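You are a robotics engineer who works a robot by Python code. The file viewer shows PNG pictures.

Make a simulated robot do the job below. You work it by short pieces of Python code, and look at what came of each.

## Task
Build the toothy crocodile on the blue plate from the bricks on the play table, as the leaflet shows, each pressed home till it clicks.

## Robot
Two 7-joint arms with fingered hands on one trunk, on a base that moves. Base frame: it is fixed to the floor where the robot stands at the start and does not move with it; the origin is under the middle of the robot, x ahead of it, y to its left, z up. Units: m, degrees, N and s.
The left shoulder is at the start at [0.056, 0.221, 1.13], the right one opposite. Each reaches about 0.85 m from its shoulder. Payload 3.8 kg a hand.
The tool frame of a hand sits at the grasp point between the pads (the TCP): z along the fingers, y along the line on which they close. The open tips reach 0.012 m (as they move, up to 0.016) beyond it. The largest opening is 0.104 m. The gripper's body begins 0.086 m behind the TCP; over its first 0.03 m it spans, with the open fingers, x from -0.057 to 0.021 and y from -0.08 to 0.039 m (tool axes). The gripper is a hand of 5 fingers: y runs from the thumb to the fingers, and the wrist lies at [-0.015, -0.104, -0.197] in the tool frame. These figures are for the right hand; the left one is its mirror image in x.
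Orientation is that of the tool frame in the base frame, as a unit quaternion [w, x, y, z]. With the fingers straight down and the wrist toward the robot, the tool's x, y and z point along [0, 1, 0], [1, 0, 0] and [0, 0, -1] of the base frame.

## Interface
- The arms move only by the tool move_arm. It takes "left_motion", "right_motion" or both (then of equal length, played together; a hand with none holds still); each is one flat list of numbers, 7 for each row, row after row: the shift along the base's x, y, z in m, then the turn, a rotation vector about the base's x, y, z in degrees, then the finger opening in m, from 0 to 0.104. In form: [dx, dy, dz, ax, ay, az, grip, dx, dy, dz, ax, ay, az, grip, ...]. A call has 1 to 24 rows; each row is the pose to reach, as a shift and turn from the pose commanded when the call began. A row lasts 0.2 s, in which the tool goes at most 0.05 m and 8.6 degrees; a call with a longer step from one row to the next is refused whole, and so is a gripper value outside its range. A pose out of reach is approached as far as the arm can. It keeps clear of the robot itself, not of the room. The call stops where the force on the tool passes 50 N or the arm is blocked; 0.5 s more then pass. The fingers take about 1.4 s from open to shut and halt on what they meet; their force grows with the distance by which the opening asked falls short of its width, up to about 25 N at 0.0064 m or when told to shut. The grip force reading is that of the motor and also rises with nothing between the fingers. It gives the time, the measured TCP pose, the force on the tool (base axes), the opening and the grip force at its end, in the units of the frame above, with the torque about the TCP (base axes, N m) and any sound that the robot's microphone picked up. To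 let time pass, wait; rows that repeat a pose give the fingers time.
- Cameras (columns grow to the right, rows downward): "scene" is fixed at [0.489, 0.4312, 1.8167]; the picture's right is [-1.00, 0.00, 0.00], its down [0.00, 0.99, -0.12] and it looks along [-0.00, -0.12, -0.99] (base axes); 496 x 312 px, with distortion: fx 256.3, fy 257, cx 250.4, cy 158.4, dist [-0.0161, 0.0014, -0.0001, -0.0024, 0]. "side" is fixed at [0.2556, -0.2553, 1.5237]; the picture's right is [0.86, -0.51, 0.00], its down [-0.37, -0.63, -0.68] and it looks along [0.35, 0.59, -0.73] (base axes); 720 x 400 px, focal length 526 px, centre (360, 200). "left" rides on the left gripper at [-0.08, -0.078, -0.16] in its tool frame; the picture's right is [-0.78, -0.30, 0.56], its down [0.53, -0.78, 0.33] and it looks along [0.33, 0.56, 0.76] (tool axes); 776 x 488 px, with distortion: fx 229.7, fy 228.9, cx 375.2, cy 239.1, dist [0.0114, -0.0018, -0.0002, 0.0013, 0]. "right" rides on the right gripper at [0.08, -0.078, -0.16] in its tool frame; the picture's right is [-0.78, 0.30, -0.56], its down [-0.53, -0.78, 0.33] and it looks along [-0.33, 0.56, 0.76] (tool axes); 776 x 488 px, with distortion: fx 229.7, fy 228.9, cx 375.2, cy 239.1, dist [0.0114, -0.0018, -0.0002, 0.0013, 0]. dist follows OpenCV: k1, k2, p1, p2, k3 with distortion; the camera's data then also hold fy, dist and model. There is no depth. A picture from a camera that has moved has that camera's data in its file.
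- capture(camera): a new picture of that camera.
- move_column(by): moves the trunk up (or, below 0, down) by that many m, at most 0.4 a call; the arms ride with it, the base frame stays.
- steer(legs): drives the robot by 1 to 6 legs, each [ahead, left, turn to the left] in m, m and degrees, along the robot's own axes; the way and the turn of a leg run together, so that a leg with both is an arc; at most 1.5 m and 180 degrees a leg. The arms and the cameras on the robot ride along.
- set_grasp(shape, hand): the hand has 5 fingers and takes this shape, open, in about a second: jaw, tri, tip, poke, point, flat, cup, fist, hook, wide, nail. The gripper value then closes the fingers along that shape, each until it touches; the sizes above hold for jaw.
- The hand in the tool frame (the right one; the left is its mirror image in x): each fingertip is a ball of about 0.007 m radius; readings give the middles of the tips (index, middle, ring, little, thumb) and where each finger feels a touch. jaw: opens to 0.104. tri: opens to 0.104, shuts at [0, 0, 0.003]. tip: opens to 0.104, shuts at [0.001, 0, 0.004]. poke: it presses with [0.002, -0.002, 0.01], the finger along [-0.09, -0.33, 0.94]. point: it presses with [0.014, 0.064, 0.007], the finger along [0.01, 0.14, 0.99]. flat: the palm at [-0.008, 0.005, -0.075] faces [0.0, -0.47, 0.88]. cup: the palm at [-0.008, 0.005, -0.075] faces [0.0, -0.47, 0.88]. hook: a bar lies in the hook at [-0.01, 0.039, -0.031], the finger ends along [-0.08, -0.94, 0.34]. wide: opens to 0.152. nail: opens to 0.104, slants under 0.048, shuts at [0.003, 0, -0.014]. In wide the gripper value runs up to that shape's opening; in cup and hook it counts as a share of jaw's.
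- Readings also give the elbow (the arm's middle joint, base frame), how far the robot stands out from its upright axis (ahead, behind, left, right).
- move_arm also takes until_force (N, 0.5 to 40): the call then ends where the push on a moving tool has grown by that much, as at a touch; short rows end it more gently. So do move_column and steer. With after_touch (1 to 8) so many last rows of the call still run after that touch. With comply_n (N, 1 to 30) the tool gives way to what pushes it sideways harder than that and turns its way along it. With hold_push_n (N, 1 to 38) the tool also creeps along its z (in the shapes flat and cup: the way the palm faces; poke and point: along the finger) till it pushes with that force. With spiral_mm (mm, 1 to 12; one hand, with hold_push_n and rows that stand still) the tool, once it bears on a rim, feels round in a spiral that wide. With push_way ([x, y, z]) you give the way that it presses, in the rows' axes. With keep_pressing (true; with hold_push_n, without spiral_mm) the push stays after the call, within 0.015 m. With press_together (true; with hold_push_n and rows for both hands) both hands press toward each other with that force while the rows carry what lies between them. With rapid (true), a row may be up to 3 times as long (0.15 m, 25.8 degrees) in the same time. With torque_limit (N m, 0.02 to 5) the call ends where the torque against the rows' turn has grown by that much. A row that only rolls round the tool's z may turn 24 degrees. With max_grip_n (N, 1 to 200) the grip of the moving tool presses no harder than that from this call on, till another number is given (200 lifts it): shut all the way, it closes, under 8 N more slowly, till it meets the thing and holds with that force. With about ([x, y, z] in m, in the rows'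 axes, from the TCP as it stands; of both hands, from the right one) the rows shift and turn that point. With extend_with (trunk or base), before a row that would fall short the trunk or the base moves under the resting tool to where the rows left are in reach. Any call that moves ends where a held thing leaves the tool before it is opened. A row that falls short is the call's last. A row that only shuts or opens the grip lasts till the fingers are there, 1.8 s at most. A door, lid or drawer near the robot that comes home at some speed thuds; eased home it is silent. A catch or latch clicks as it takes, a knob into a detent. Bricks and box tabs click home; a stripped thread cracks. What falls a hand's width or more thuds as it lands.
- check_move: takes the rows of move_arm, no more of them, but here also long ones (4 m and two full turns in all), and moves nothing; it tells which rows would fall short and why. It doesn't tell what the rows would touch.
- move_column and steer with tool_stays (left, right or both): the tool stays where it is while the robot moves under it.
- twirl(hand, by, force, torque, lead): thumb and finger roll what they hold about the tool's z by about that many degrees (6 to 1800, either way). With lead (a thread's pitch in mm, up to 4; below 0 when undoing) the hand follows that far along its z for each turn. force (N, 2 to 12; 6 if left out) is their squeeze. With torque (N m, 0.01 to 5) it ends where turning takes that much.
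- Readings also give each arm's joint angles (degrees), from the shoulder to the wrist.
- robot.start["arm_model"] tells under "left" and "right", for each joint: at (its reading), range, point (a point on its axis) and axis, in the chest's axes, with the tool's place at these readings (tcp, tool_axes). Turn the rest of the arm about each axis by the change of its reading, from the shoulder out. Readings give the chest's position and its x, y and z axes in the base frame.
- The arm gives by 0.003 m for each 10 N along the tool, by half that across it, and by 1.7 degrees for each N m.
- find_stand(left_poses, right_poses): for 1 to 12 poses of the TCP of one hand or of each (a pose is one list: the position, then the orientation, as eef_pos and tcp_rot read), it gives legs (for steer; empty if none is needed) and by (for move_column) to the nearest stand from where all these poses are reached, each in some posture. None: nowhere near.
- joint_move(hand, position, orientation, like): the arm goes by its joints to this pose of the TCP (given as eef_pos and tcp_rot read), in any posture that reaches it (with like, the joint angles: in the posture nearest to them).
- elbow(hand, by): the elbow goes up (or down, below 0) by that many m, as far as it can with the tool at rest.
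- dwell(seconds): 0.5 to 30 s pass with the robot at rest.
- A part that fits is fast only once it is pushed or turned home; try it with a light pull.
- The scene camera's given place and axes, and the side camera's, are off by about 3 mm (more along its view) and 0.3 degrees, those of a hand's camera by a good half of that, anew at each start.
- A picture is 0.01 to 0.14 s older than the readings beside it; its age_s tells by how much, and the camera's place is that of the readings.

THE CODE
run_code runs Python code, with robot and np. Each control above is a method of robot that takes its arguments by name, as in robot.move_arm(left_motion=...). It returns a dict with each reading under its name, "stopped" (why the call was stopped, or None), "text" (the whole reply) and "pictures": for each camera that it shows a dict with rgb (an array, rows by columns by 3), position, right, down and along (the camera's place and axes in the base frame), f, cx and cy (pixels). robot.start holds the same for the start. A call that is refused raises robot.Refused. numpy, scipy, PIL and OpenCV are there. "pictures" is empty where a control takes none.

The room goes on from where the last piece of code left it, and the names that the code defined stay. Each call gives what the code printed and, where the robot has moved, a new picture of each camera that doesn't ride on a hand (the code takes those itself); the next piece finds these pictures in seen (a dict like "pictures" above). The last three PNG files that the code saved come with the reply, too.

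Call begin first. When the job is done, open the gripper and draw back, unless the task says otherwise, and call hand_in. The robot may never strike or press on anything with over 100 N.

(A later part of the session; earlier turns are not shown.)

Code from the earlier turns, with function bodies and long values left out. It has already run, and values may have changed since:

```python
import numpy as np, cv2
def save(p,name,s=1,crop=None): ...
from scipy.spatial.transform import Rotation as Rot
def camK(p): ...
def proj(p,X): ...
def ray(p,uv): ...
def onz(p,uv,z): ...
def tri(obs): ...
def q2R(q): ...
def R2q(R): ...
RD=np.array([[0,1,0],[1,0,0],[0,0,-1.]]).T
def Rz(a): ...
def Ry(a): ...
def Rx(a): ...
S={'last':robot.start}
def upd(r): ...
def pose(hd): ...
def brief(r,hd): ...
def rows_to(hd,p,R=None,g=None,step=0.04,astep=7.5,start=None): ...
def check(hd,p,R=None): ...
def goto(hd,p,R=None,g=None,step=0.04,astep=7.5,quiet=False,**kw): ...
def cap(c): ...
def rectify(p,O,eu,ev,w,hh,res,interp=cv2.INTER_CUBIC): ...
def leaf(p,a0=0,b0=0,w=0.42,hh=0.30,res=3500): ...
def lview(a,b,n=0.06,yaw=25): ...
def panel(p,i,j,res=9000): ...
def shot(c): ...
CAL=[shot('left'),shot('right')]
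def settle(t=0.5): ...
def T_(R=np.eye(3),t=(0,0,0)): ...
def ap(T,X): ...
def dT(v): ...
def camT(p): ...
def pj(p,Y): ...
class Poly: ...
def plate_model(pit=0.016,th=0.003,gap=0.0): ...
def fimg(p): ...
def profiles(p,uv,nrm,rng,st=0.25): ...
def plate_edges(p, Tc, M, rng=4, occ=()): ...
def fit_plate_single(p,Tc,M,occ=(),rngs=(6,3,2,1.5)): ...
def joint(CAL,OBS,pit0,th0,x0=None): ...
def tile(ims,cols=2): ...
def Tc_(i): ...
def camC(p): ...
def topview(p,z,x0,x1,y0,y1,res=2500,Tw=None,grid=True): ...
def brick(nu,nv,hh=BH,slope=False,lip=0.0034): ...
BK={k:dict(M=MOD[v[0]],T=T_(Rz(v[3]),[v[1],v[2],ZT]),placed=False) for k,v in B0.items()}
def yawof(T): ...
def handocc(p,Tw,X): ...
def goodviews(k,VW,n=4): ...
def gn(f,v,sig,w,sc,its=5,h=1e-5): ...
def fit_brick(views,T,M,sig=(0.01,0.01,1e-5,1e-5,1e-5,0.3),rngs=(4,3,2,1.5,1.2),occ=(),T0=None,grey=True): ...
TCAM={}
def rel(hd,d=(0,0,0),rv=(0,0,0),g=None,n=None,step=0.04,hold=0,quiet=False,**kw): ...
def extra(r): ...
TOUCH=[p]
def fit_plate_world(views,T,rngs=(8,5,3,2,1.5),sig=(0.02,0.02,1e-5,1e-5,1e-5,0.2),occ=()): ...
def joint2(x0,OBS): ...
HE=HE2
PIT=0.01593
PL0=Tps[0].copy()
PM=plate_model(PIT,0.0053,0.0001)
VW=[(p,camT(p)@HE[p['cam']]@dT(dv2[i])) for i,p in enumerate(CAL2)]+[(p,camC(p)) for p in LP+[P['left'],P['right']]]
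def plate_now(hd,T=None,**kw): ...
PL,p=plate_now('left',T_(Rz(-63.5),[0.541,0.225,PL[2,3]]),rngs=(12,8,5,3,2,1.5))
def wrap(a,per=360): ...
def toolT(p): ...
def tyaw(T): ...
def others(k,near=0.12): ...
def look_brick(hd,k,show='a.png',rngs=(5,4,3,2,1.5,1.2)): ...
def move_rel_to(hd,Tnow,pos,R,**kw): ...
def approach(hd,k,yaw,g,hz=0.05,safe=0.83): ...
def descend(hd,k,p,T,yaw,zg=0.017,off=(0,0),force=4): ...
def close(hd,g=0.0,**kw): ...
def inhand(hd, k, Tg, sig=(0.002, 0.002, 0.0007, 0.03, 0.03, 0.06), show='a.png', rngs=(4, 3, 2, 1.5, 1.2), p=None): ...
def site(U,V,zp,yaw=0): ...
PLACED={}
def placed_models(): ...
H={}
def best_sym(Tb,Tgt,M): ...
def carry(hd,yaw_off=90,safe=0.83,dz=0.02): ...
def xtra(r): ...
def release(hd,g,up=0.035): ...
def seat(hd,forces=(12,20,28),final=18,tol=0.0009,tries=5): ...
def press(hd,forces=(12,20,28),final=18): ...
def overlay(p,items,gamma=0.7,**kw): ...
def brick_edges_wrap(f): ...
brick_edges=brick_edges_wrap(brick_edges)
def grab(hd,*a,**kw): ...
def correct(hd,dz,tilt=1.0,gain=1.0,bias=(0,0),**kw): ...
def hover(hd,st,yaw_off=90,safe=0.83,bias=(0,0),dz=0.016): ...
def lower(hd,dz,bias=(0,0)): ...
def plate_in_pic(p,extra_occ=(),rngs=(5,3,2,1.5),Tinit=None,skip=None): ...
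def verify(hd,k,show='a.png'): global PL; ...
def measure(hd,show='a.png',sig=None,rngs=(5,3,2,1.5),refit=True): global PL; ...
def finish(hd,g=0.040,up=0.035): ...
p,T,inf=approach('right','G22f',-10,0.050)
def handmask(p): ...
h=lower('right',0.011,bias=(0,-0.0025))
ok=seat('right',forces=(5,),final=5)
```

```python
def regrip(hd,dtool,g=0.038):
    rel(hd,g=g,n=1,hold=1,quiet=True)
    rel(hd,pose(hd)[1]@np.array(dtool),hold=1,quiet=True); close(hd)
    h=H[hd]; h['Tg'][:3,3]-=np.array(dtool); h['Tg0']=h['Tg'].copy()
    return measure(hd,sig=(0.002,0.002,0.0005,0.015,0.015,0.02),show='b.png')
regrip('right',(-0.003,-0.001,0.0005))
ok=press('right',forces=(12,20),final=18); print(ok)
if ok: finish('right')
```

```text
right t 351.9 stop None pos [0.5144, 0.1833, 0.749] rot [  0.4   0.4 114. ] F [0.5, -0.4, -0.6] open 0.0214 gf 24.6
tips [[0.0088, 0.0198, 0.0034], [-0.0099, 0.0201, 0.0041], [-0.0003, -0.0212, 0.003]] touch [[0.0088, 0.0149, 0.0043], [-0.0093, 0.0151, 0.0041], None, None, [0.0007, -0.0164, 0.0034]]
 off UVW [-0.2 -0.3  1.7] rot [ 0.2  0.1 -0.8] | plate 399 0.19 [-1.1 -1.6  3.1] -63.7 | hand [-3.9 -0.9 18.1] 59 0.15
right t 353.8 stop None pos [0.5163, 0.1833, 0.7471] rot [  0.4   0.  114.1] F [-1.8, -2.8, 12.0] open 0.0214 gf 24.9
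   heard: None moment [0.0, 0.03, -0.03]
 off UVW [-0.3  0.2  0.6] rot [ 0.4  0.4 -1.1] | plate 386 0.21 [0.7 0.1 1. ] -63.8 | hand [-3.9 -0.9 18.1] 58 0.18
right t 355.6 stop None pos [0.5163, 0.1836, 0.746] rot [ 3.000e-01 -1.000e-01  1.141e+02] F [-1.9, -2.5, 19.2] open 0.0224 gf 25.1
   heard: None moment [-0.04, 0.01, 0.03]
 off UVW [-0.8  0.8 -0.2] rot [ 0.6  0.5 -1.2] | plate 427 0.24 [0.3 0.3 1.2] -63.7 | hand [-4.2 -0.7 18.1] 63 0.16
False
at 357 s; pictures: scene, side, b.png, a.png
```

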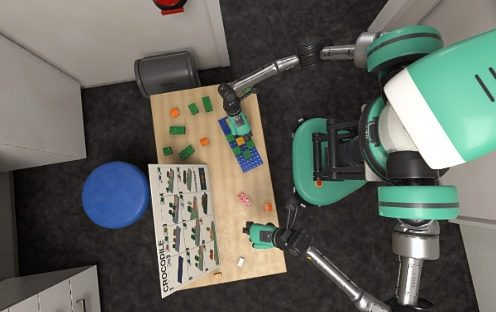

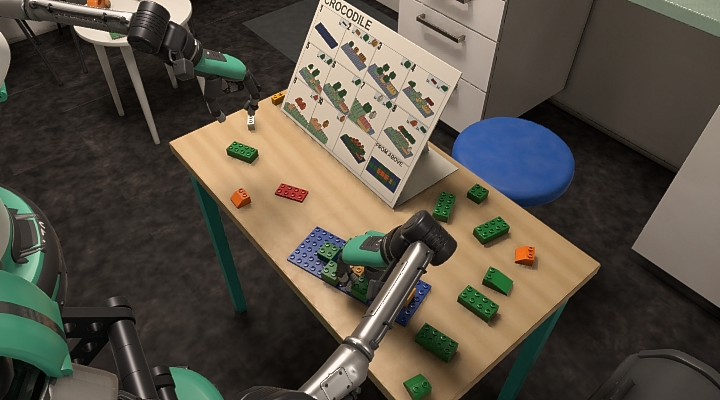

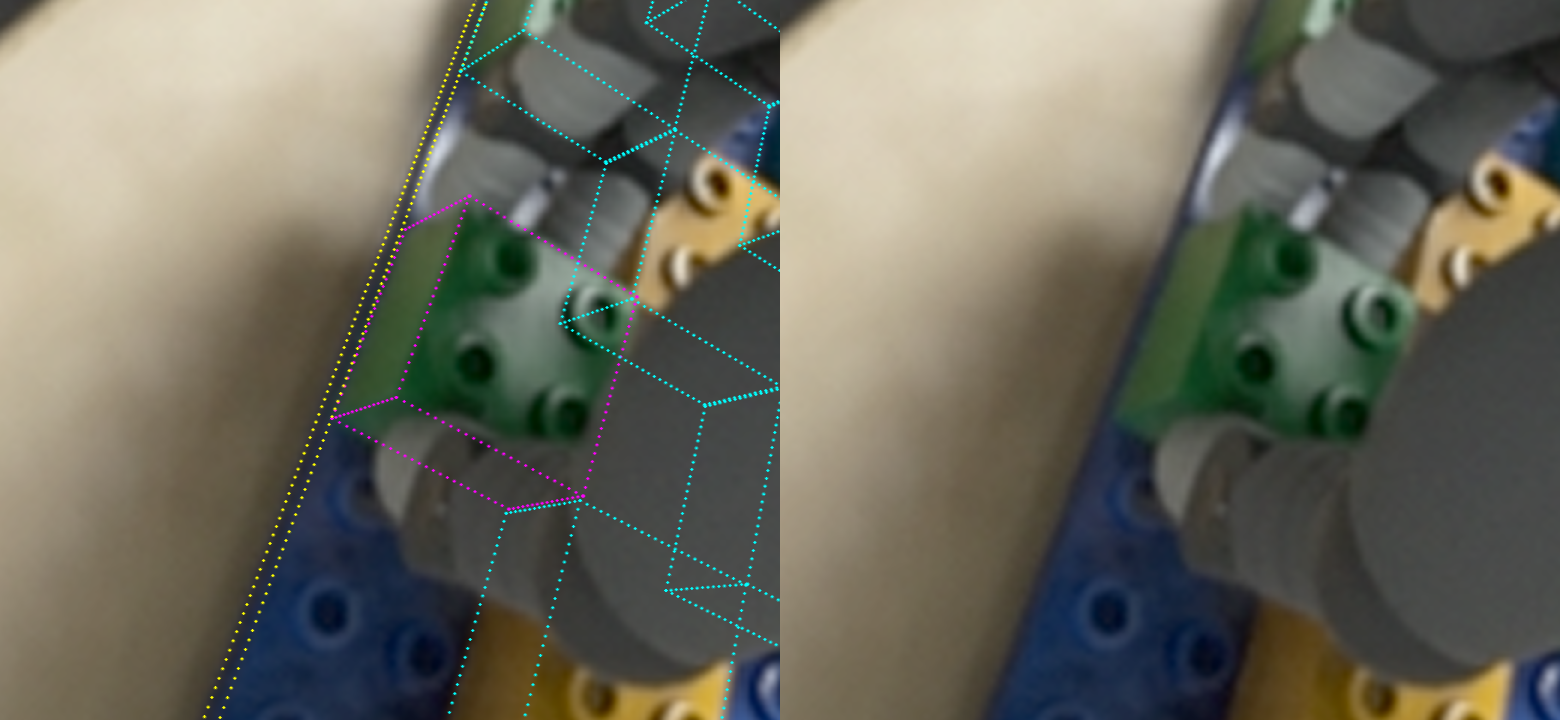

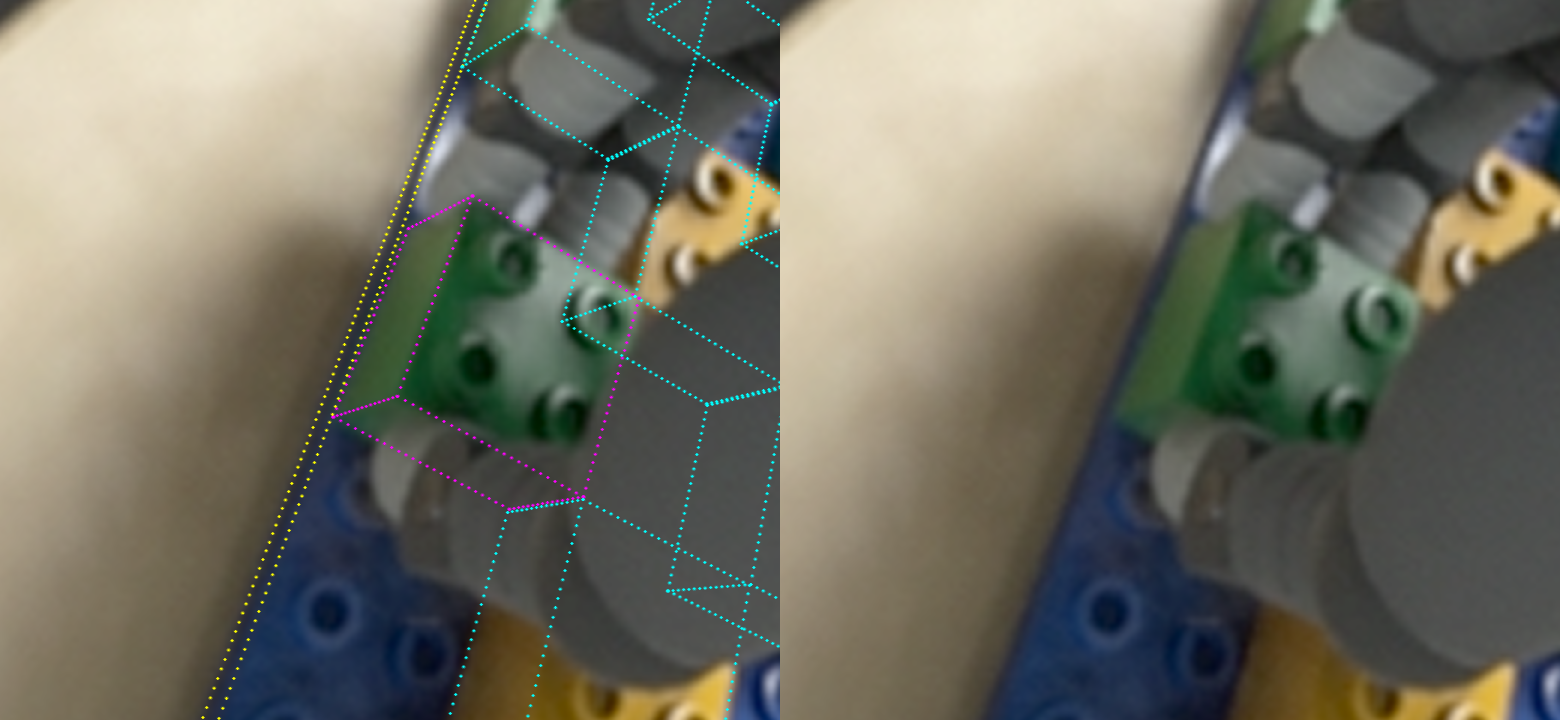

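```python
ok=press('right',forces=(28,),final=18); print(ok, xtra(S['last']))
```

```text
right t 358.7 stop None pos [0.5168, 0.1857, 0.7431] rot [  0.2  -0.2 114.1] F [-2.8, -2.9, 27.6] open 0.0228 gf 24.6
   heard: None moment [0.0, -0.01, 0.02]
 off UVW [-1.7  2.  -2.7] rot [-0.1  0.2 -1.6] | plate 418 0.25 [-0.9 -0.2  0.8] -63.7 | hand [-4.7 -0.7 18.1] 64 0.14
False {'left_mean force': [-0.06, -0.15, -0.13], 'right_touch': [[0.0097, 0.0147, 0.0045], [-0.0086, 0.015, 0.0036], None, None, [-0.0004, -0.0166, 0.0023]]}
at 360 s; pictures: scene, side, a.png
```

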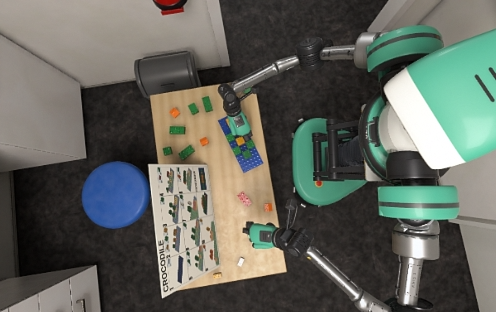

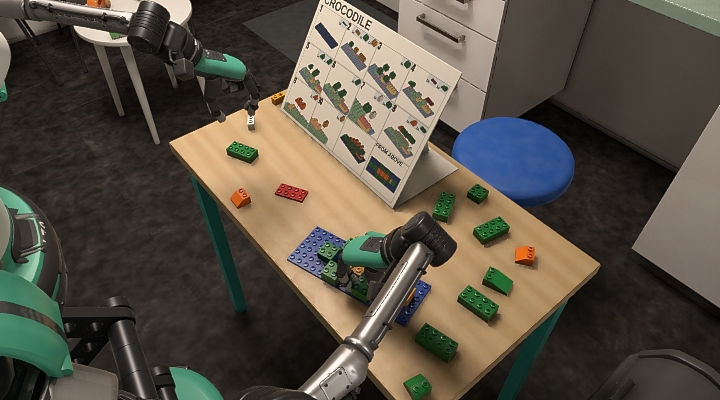

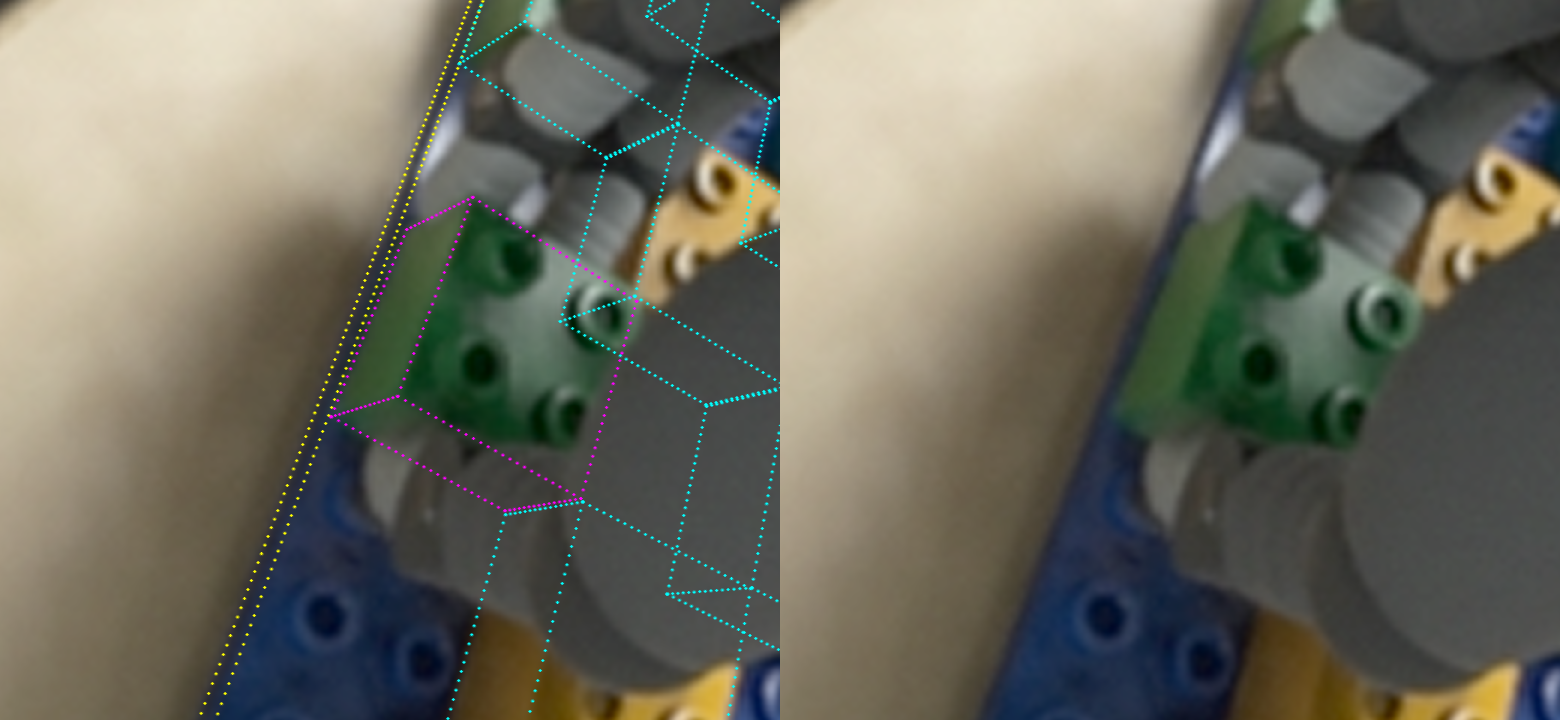

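```python
rel('right',g=0.040,n=1,hold=1)
rel('right',(0,0,0.035),step=0.008); settle()
Tgt=H['right']['Tgt'].copy(); M=BK['G22f']['M']
def plate_view(hd,occ=()):
    p=shot(hd); Tp,n,e=plate_in_pic(p,occ); print(hd,'plate',((Tp-PL)[:3,3]*1000).round(1),'%.2f'%yawof(Tp),n,'%.2f'%e); return p,np.linalg.inv(Tp)@camC(p)
V=[plate_view('right',[(M,Tgt)])]
goto('right',[0.56,0.14,0.80],Rz(70)@RD);settle(); V.append(plate_view('right',[(M,Tgt)]))
goto('right',[0.56,0.0,0.88],Rz(20)@RD)
goto('left',[0.50,0.25,0.82],Rz(0)@RD)
goto('left',[0.47,0.22,0.79],Rz(-10)@Ry(-25)@RD);settle(); V.append(plate_view('left',[(M,Tgt)]))
def free_fit(k,Tgt,V,show='a.png',sig=(0.003,0.003,0.004,0.1,0.1,0.1)):
    M=BK[k]['M']; occ=[(BK[j]['M'],T) for j,T in PLACED.items() if j!=k]
    T,inf=fit_brick(V,Tgt,M,sig=sig,rngs=(3,2,1.5,1.2),occ=occ,grey=k!='W12')
    print(k,'off UVW',((T-Tgt)[:3,3]*1000).round(2),'rot',Rot.from_matrix(T[:3,:3]@Tgt[:3,:3].T).as_rotvec(degrees=True).round(1),inf['n'],'%.2f'%inf['rms'],(inf['sd'][:3]*1000).round(2))
    a=[];b=[]
    for p,Tw in V:
        Ci=np.linalg.inv(Tw); c=pj(p,(Ci@Tgt)[None,:3,3])[0]
        a.append(overlay(p,[(M,Ci@Tgt,(255,0,255))],center=c,half=(42,42),s=6)); b.append(overlay(p,[],center=c,half=(42,42),s=6))
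    save(tile(a+b,len(a)),show); return T
T=free_fit('G22f',Tgt,V)
```

```text
right t 361.6 stop None pos [0.5161, 0.1836, 0.7454] rot [  0.3   0.3 114.1] F [-0.2, 0.4, 0.1] open 0.0399 gf 0.2
right t 363.0 stop None pos [0.5156, 0.1835, 0.7779] rot [  0.2   0.4 114.1] F [-0.3, 0.1, -0.6] open 0.0399 gf 0.0
right plate [0.3 0.5 1.4] -63.81 485 0.23
right t 365.2 stop None pos [0.5604, 0.139, 0.8006] rot [ 0.3  0.1 69.9] F [0.6, -0.1, -0.2] open 0.0399 gf 0.1
right plate [0.6 1.1 1.1] -63.87 1014 0.26
right t 367.5 stop None pos [0.5601, 0.0004, 0.881] rot [ 0.  -0.5 19.8] F [0.8, 0.0, -0.3] open 0.0399 gf 0.2
left t 369.8 stop None pos [0.4987, 0.2496, 0.8203] rot [-0.1  0.1  0.2] F [-0.3, 0.1, 0.8] open 0.0405 gf 0.1
left t 371.1 stop None pos [0.4724, 0.2206, 0.7906] rot [ -2.5 -25.   -9.9] F [-0.5, 0.3, 0.5] open 0.0405 gf 0.2
left plate [-0.7  1.1 -0.2] -63.81 645 0.21
G22f off UVW [ 2.4  -1.03  4.11] rot [ 0.8  0.5 -1.6] 463 0.21 [0.17 0.22 0.2 ]
at 372 s; pictures: scene, side, a.png
```

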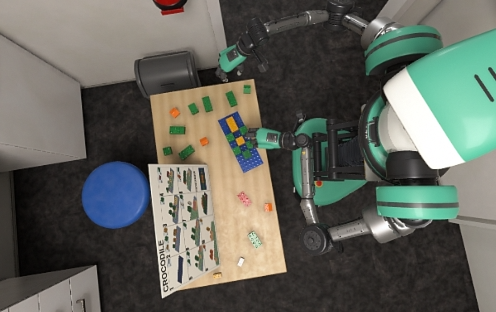

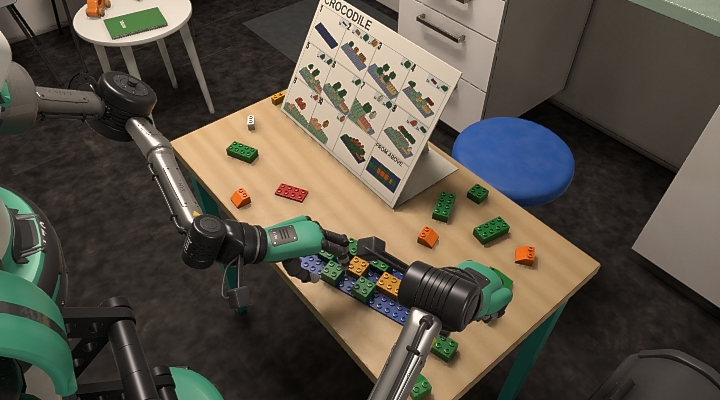

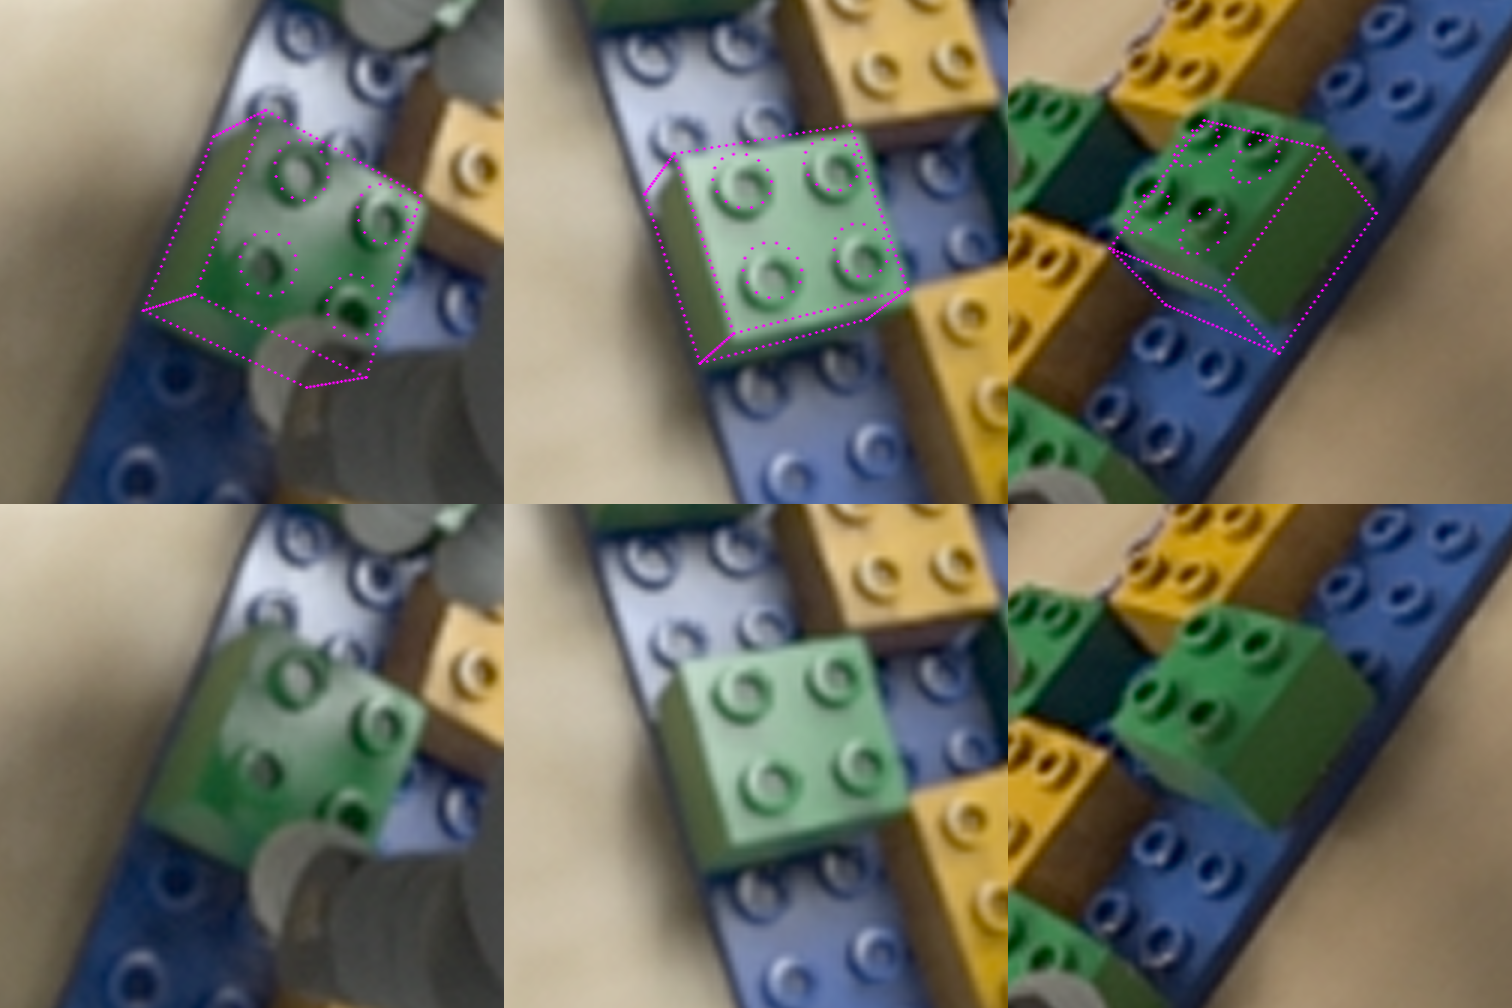

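```python
Tloose=T.copy()
goto('left',[0.47,0.26,0.84],Rz(0)@RD)
goto('left',[0.46,0.50,0.88],Rz(0)@RD)
def set_depth(hd,W):
    # slide the in-hand estimate along the view ray so that the brick's bottom is W over its seat
    h=H[hd]; cam=(TCAM[hd]@HE[hd])[:3,3]; v=h['Tg'][:3,3]-cam
    dz=h['d'][2]-W; dv=v*dz/v[2]
    h['Tg'][:3,3]+=dv; h['Tg0'][:3,3]+=dv; print('   depth shifted by %.1f mm'%(dz*1000))
def regrab(hd,k,Tl,st,yaw_off,zg=0.0185,off=(0,0),g=0.044):
    M=BK[k]['M']; R=Rz(yawof(PL)+yaw_off)@RD
    pos=ap(PL,Tl[:3,3])+R@np.array([off[0],off[1],0])
    goto(hd,[pos[0],pos[1],max(0.83,pos[2]+0.07)],R,g=g,quiet=True); goto(hd,pos+[0,0,0.045],R,quiet=True); settle()
    p,Tcam=plate_view(hd,[(M,Tl)]); Tt=toolT(p); Tp=camC(p)@np.linalg.inv(Tcam)
    pos=ap(Tp,Tl[:3,3]+[0,0,zg])+R@np.array([off[0],off[1],0])
    move_rel_to(hd,Tt,pos+[0,0,0.02],R,quiet=True,hold=1); r=rel(hd,(0,0,-0.02),step=0.005,until_force=3); settle()
    for i in range(3):
        p,Tcam=plate_view(hd,[(M,Tl)]); Tg=TCAM[hd]@HE[hd]@np.linalg.inv(Tcam)@Tl
        e=Tg[:3,3]-np.array([-off[0],-off[1]-0.001,zg]); print('   grip error',(e*1000).round(1))
        if np.abs(e).max()<0.0013 or i==2: break
        rel(hd,pose(hd)[1]@e*0.8,hold=1,quiet=True,until_force=3)
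    close(hd); H[hd]=dict(k=k,Tg=Tg,Tg0=Tg.copy(),site=st)
    return measure(hd,sig=(0.002,0.002,0.0002,0.02,0.02,0.05),show='b.png')
goto('right',[0.55,0.12,0.85],Rz(70)@RD)
h=regrab('right','G22f',Tloose,site(2,-2,0),180,zg=0.018,off=(0.003,0))
```

```text
left t 372.7 stop None pos [0.4706, 0.2577, 0.8408] rot [ 0.2 -0.2 -0.3] F [0.4, -0.1, 0.2] open 0.0405 gf 0.0
left t 374.7 stop None pos [0.4584, 0.5016, 0.8845] rot [0.2 0.1 0.2] F [-0.1, 0.1, 0.3] open 0.0405 gf 0.1
right t 376.5 stop None pos [0.5499, 0.1199, 0.8516] rot [ 0.   0.2 69.9] F [-0.1, 0.3, -0.2] open 0.0399 gf 0.1
right plate [-0.1 -0.4  0.4] -63.79 513 0.23
right t 381.8 stop None pos [0.5174, 0.179, 0.7507] rot [3.000e-01 1.000e-01 1.162e+02] F [-0.3, -0.3, 0.2] open 0.0425 gf 0.0
right plate [1.  0.3 1.4] -63.77 421 0.28
   grip error [0.2 2.4 0.4]
right plate [0.9 0.9 0.9] -63.80 433 0.23
   grip error [ 0.5  0.2 -0.1]
right t 384.7 stop None pos [0.5178, 0.1803, 0.7496] rot [3.000e-01 1.000e-01 1.162e+02] F [-0.6, 0.1, 0.3] open 0.0226 gf 25.2
tips [[0.009, 0.0191, 0.0034], [-0.0087, 0.021, 0.0035], [0.0, -0.0213, 0.0033]] touch [[0.0082, 0.0156, 0.0045], [-0.009, 0.016, 0.0036], None, None, [-0.0004, -0.0163, 0.003]]
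 off UVW [ 0.8 -0.5  4.1] rot [1.  0.1 1.2] | plate 439 0.22 [1.6 0.1 0.8] -63.7 | hand [-3.2 -0.5 17.9] 53 0.43
at 385 s; pictures: scene, side, b.png
```

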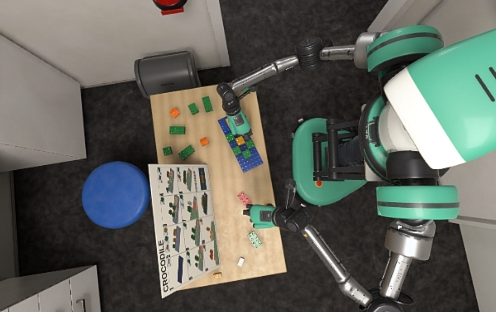

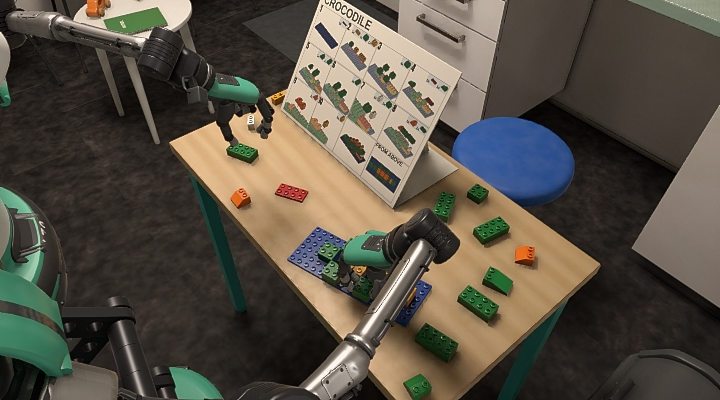

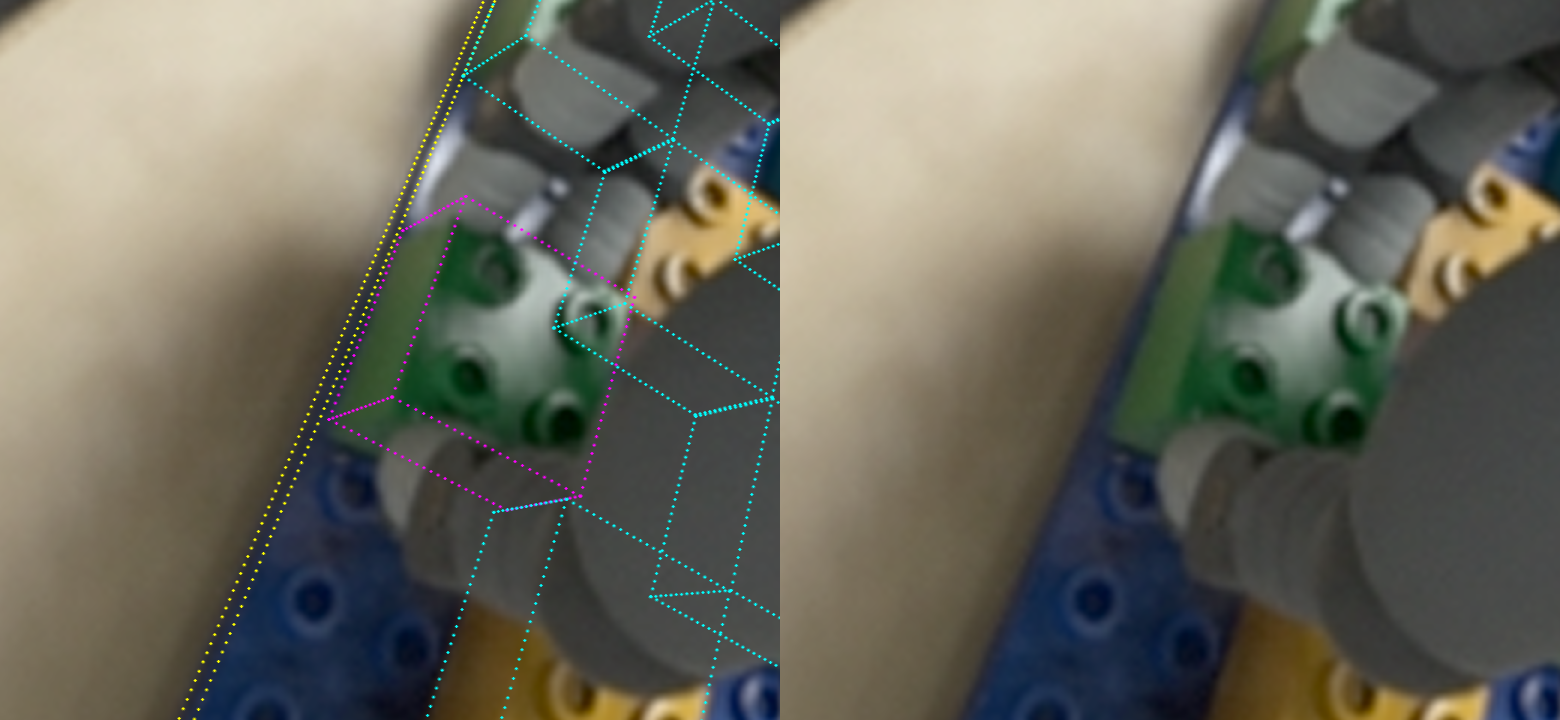

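```python
p=CAL[8]; Tw=VW[8][1]; Tc=np.linalg.inv(Tw)@PL0
Tc,ob,e=fit_plate_single(p,Tc,PM,rngs=(2,1.5))
def patch(p,Tc,c,half=0.008,res=20000):
    g=np.arange(-half,half,1/res); a,b=np.meshgrid(g,g)
    uv=pj(p,ap(Tc,np.c_[c[0]+a.ravel(),c[1]-b.ravel(),np.full(a.size,c[2])])).astype(np.float32).reshape(len(g),len(g),2)
    return cv2.remap(p['rgb'],uv[...,0],uv[...,1],cv2.INTER_CUBIC)
ims=[]
for (pp,TT,studs) in ((p,Tc,[(13,1),(14,2),(12,3),(10,2)]),):
    for i,j in studs:
        im=patch(pp,TT,[(i-7.5)*PIT,(j-2.5)*PIT,0.004]); im=(255*(im/255.)**0.6).astype(np.uint8)
        for r in(0.003,0.0048): cv2.circle(im,(160,160),int(r*20000),(255,255,0),1)
        ims.append(im)
pp=TOUCH[0]; Tw=VW[14][1]
for k,st in(('G24e',0),('G24e',7),('G24d',0),('G24d',7)):
    b=BK[k]; T,inf=fit_brick([(pp,Tw)],b['T'],b['M'],rngs=(2,1.5,1.2),sig=(0.003,0.003,0.002,0.003,0.003,0.05))
    im=patch(pp,np.linalg.inv(Tw)@T,b['M'].studs[st]+[0,0,0.004]); im=(255*(im/255.)**0.6).astype(np.uint8)
    for r in(0.003,0.0048): cv2.circle(im,(160,160),int(r*20000),(255,255,0),1)
    ims.append(im)
for j,(pp,Tw) in enumerate(V):
    im=patch(pp,np.linalg.inv(Tw)@PLACED['Y24'],BK['Y24']['M'].studs[0 if j else 1]+[0,0,0.004]); im=(255*(im/255.)**0.6).astype(np.uint8)
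    for r in(0.003,0.0048): cv2.circle(im,(160,160),int(r*20000),(0,0,255),1)
    ims.append(im)
save(tile(ims,4),'a.png')
```

```text
at 385 s; pictures: a.png
```

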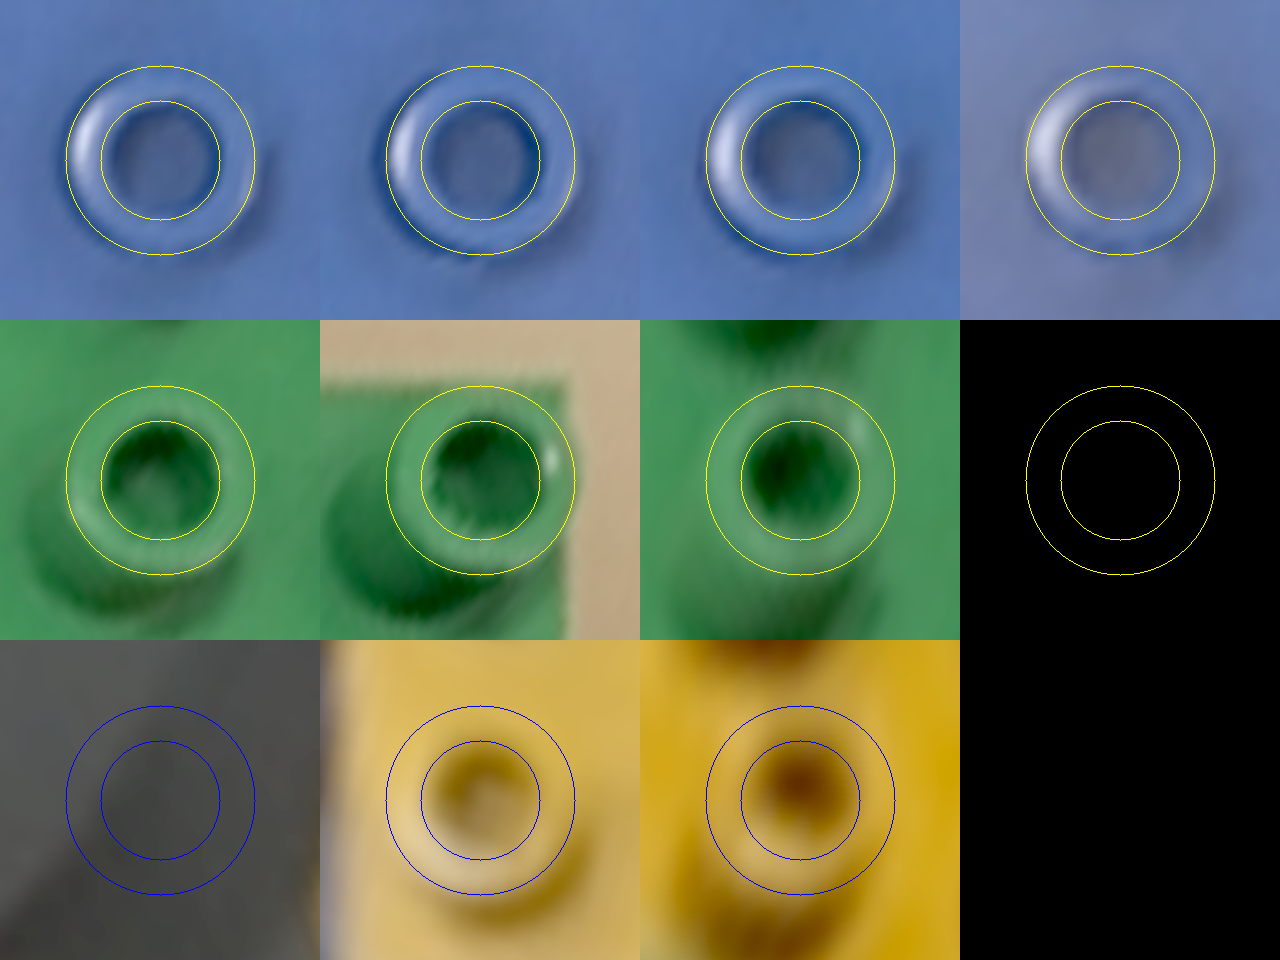

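```python
SH=0.0044
_be=brick_edges
def stud_edges(p,Tc,M,rng,occ=(),grey=True,minb=5):
    c=np.linalg.inv(Tc)[:3,3]
    a=np.linspace(0,2*np.pi,14,endpoint=False); rad=np.c_[np.cos(a),np.sin(a),0*a]
    C=np.repeat(M.studs+[0,0,SH],len(a),0); Rr=np.tile(rad,(len(M.studs),1)); X=C+0.0027*Rr
    Y=ap(Tc,X); uv=pj(p,Y); t=pj(p,ap(Tc,X+1e-4*np.c_[-Rr[:,1],Rr[:,0],0*Rr[:,0]]))-uv; t/=np.linalg.norm(t,axis=1)[:,None]+1e-12
    n=np.c_[t[:,1],-t[:,0]]; cu=pj(p,ap(Tc,C)); n*=np.sign(((uv-cu)*n).sum(1))[:,None]
    Hh,W=p['rgb'].shape[:2]
    ok=(uv[:,0]>6)&(uv[:,0]<W-6)&(uv[:,1]>6)&(uv[:,1]<Hh-6)&(Y[:,2]>0.02)&(np.linalg.norm(uv-cu,axis=1)>1.6)
    for Mo,To in occ:
        Ti=np.linalg.inv(To); ok&=~Mo.hit(ap(Ti,c),ap(Ti,X),0.0005)
    if grey:
        if 'hm2' not in p: p['hm2']=cv2.dilate(cv2.morphologyEx(handmask(p).astype(np.uint8),cv2.MORPH_OPEN,np.ones((9,9),np.uint8)),np.ones((5,5),np.uint8))
        ii=np.clip(np.round(uv).astype(int),0,[W-1,Hh-1]); ok&=p['hm2'][ii[:,1],ii[:,0]]==0
    X,uv,n=X[ok],uv[ok],n[ok]
    if len(X)==0: return X,uv,n,np.zeros(0,int),np.zeros(0)
    rng=min(rng,2.0); s,pr=profiles(p,uv,n,rng); f=pr.sum(2)/1.7
    g=f[:,4:]-f[:,:-4]; sg=s[2:-2]
    g2=np.where(np.abs(sg)[None]<=rng,g,-1e9); k=np.clip(g2.argmax(1),1,len(sg)-2); I=np.arange(len(k))
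    aa,b,cc=g[I,k-1],g[I,k],g[I,k+1]
    off=sg[k]+0.25*np.clip(0.5*(aa-cc)/(aa-2*b+cc-1e-9),-1,1); ok=(b>minb)&(b>=aa)&(b>=cc)
    return X[ok],(uv+off[:,None]*n)[ok],n[ok],np.full(ok.sum(),99),np.minimum(b/15,1)[ok]*0.8
def brick_edges(p,Tc,M,rng=3,occ=(),minb=7,grey=True):
    A=_be(p,Tc,M,rng,occ,minb,grey); B=stud_edges(p,Tc,M,rng,occ,grey,minb*0.7)
    return tuple(np.concatenate([a,b]) for a,b in zip(A,B))
_fb=fit_brick
def fit_hand(p,hd,Tg,M,sig,T0,occ=(),grey=True):
    best=None
    for d in((0,0),(0,0.0018),(0,-0.0018),(0.0018,0),(-0.0018,0)):
        Ts=Tg.copy(); Ts[:2,3]+=d
        T,inf=_fb([(p,TCAM[hd]@HE[hd])],Ts,M,sig=sig,rngs=(2,1.5,1.2),grey=grey,T0=T0,occ=occ)
        if best is None or inf['score']>best[1]['score']+0.5: best=(T,inf)
    return best
def fit_brick(views,T,M,sig=(0.01,0.01,1e-5,1e-5,1e-5,0.3),rngs=(4,3,2,1.5,1.2),occ=(),T0=None,grey=True):
    if len(views)==1 and np.linalg.norm(views[0][1][:3,3])<0.25 and views[0][1][2,3]<-0.1:   # in-hand fit
        p=views[0][0]; T0=T if T0 is None else T0
        if rngs[0]>2: T,_=_fb(views,T,M,sig,rngs,occ,T0,grey)
        return fit_hand(p,p['cam'],T,M,sig,T0,occ,grey)
    return _fb(views,T,M,sig,rngs,occ,T0,grey)
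_ovl=overlay
SR=0.0048
h=measure('right',sig=(0.002,0.002,0.0002,0.02,0.02,0.05),show='a.png')
p=h['p']; Tc=np.linalg.inv(TCAM['right']@HE['right'])@h['Tg']
save(overlay(p,[(M,Tc,(255,0,255))],s=12),'b.png')
```

```text
off UVW [ 2.4 -0.2  4. ] rot [1.3 0.6 2.4] | plate 541 0.24 [-0.  -0.   0.8] -63.7 | hand [-3.3 -2.  17.9] 88 0.29
at 385 s; pictures: a.png, b.png
```

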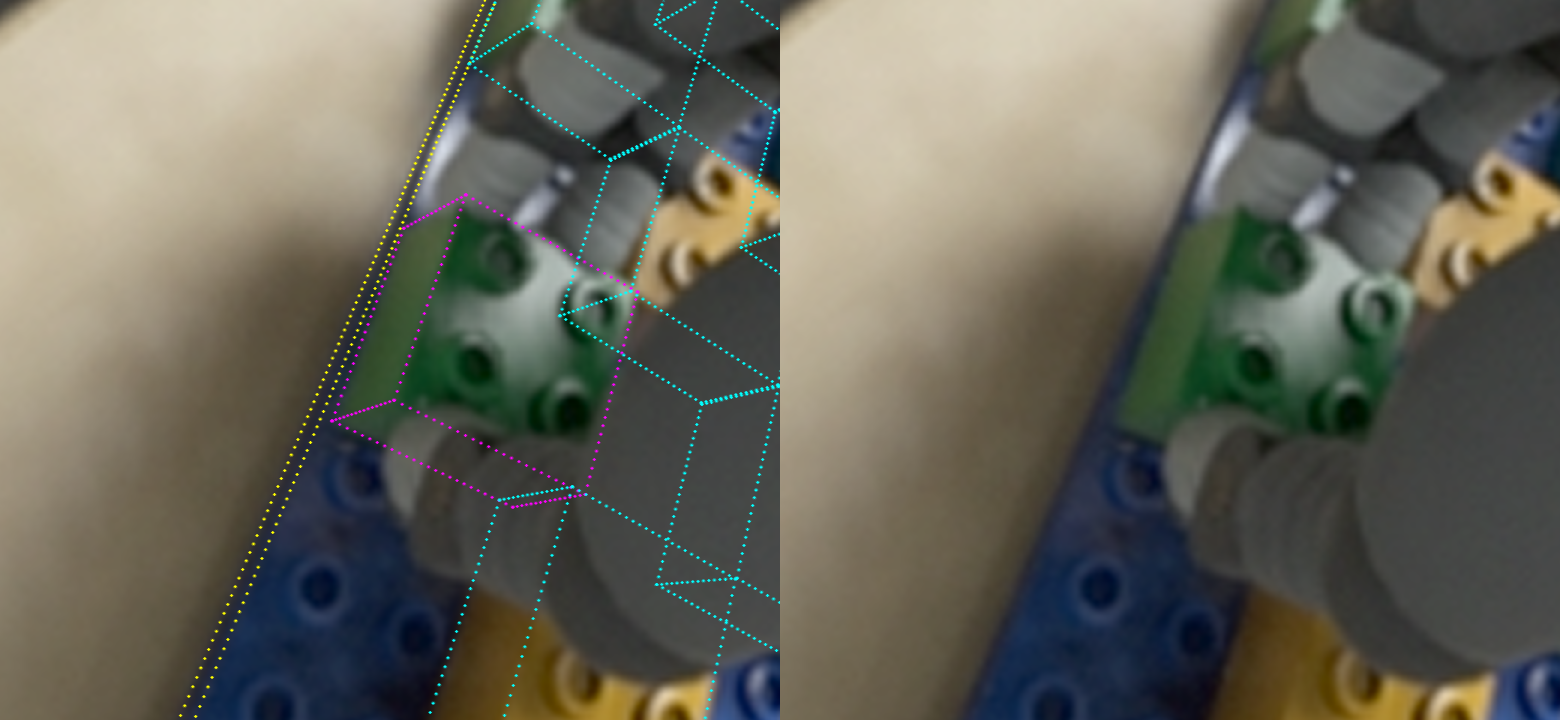

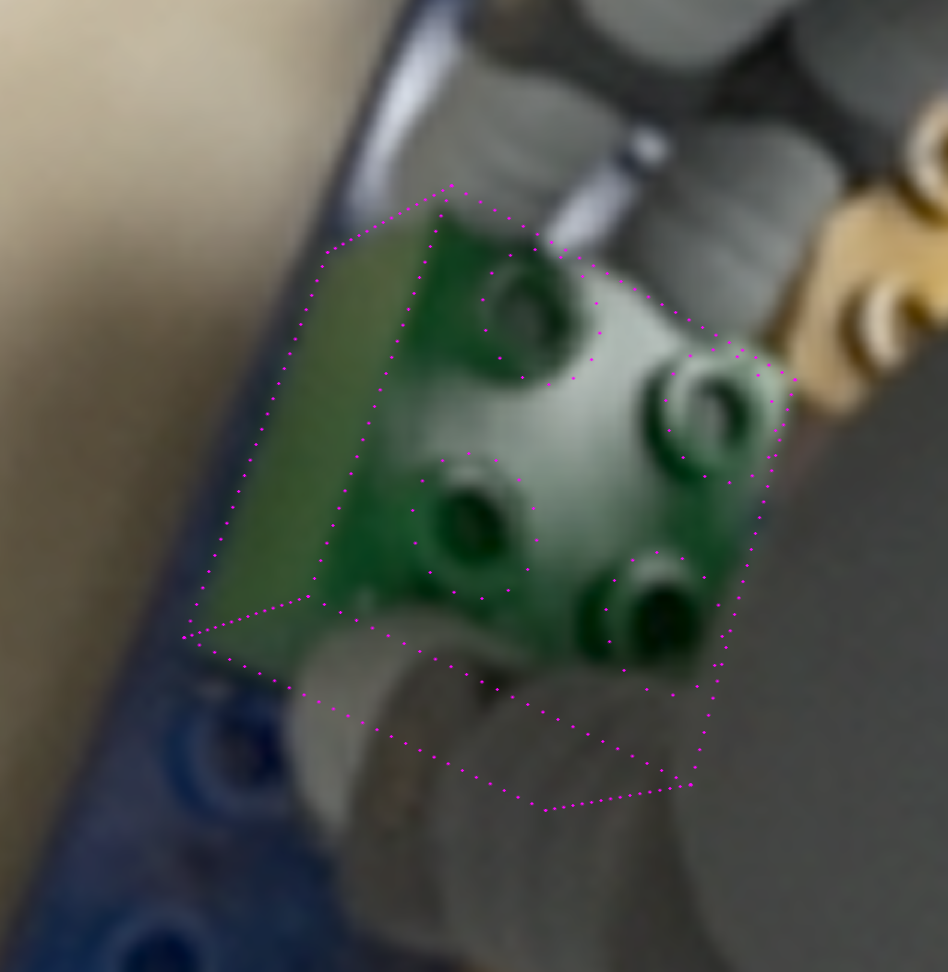

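```python
def align(hd,tol=0.0008,tries=5,W0=None):
    h=H[hd]; W0=h['d'][2] if W0 is None else W0
    for i in range(tries):
        d=h['d']
        if (np.linalg.norm(d[:2])<tol and abs(h['rv'][2])<1.5) or (d[2]<W0-0.0011 and np.linalg.norm(d[:2])<0.0014): return True
        correct(hd,d[2],tilt=0.0,gain=0.9,quiet=True); rel(hd,(0,0,0),n=3,hold_push_n=2,quiet=True)
        h=measure(hd)
    return False
H['right']['Tg0']=H['right']['Tg'].copy()
ok=align('right'); print(ok)
if ok: ok=press('right',forces=(13,20),final=18); print(ok)
if ok: finish('right')
```

```text
off UVW [-0.3  0.4  3.5] rot [ 1.3  0.6 -0.1] | plate 533 0.26 [-1.7 -1.2  1.9] -63.6 | hand [-2.8 -2.1 18. ] 99 0.19
True
right t 387.9 stop None pos [0.5173, 0.1843, 0.7447] rot [ 3.000e-01 -1.000e-01  1.138e+02] F [-0.6, -1.7, 12.3] open 0.0221 gf 24.7
   heard: click moment [-0.06, 0.02, -0.04]
right t 389.3 stop None pos [0.5171, 0.1845, 0.7443] rot [  0.2  -0.2 113.8] F [0.4, -2.5, 18.1] open 0.0222 gf 24.9
   heard: None
 off UVW [-0.9  1.2 -1.5] rot [0.8 0.6 0.2] | plate 550 0.23 [0.3 0.6 1.5] -63.6 | hand [-2.9 -1.8 18. ] 107 0.22
True
right t 392.1 stop None pos [0.5175, 0.1837, 0.745] rot [3.000e-01 1.000e-01 1.138e+02] F [-0.1, -0.7, 0.1] open 0.0403 gf 0.0
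{}
verify G22f height off -0.15 mm rot [0.4 0.4 0.3] n 205 rms 0.36 | plate [0.5356 0.2271] -63.69 1170 0.27
at 395 s; pictures: scene, side, a.png, c.png
```

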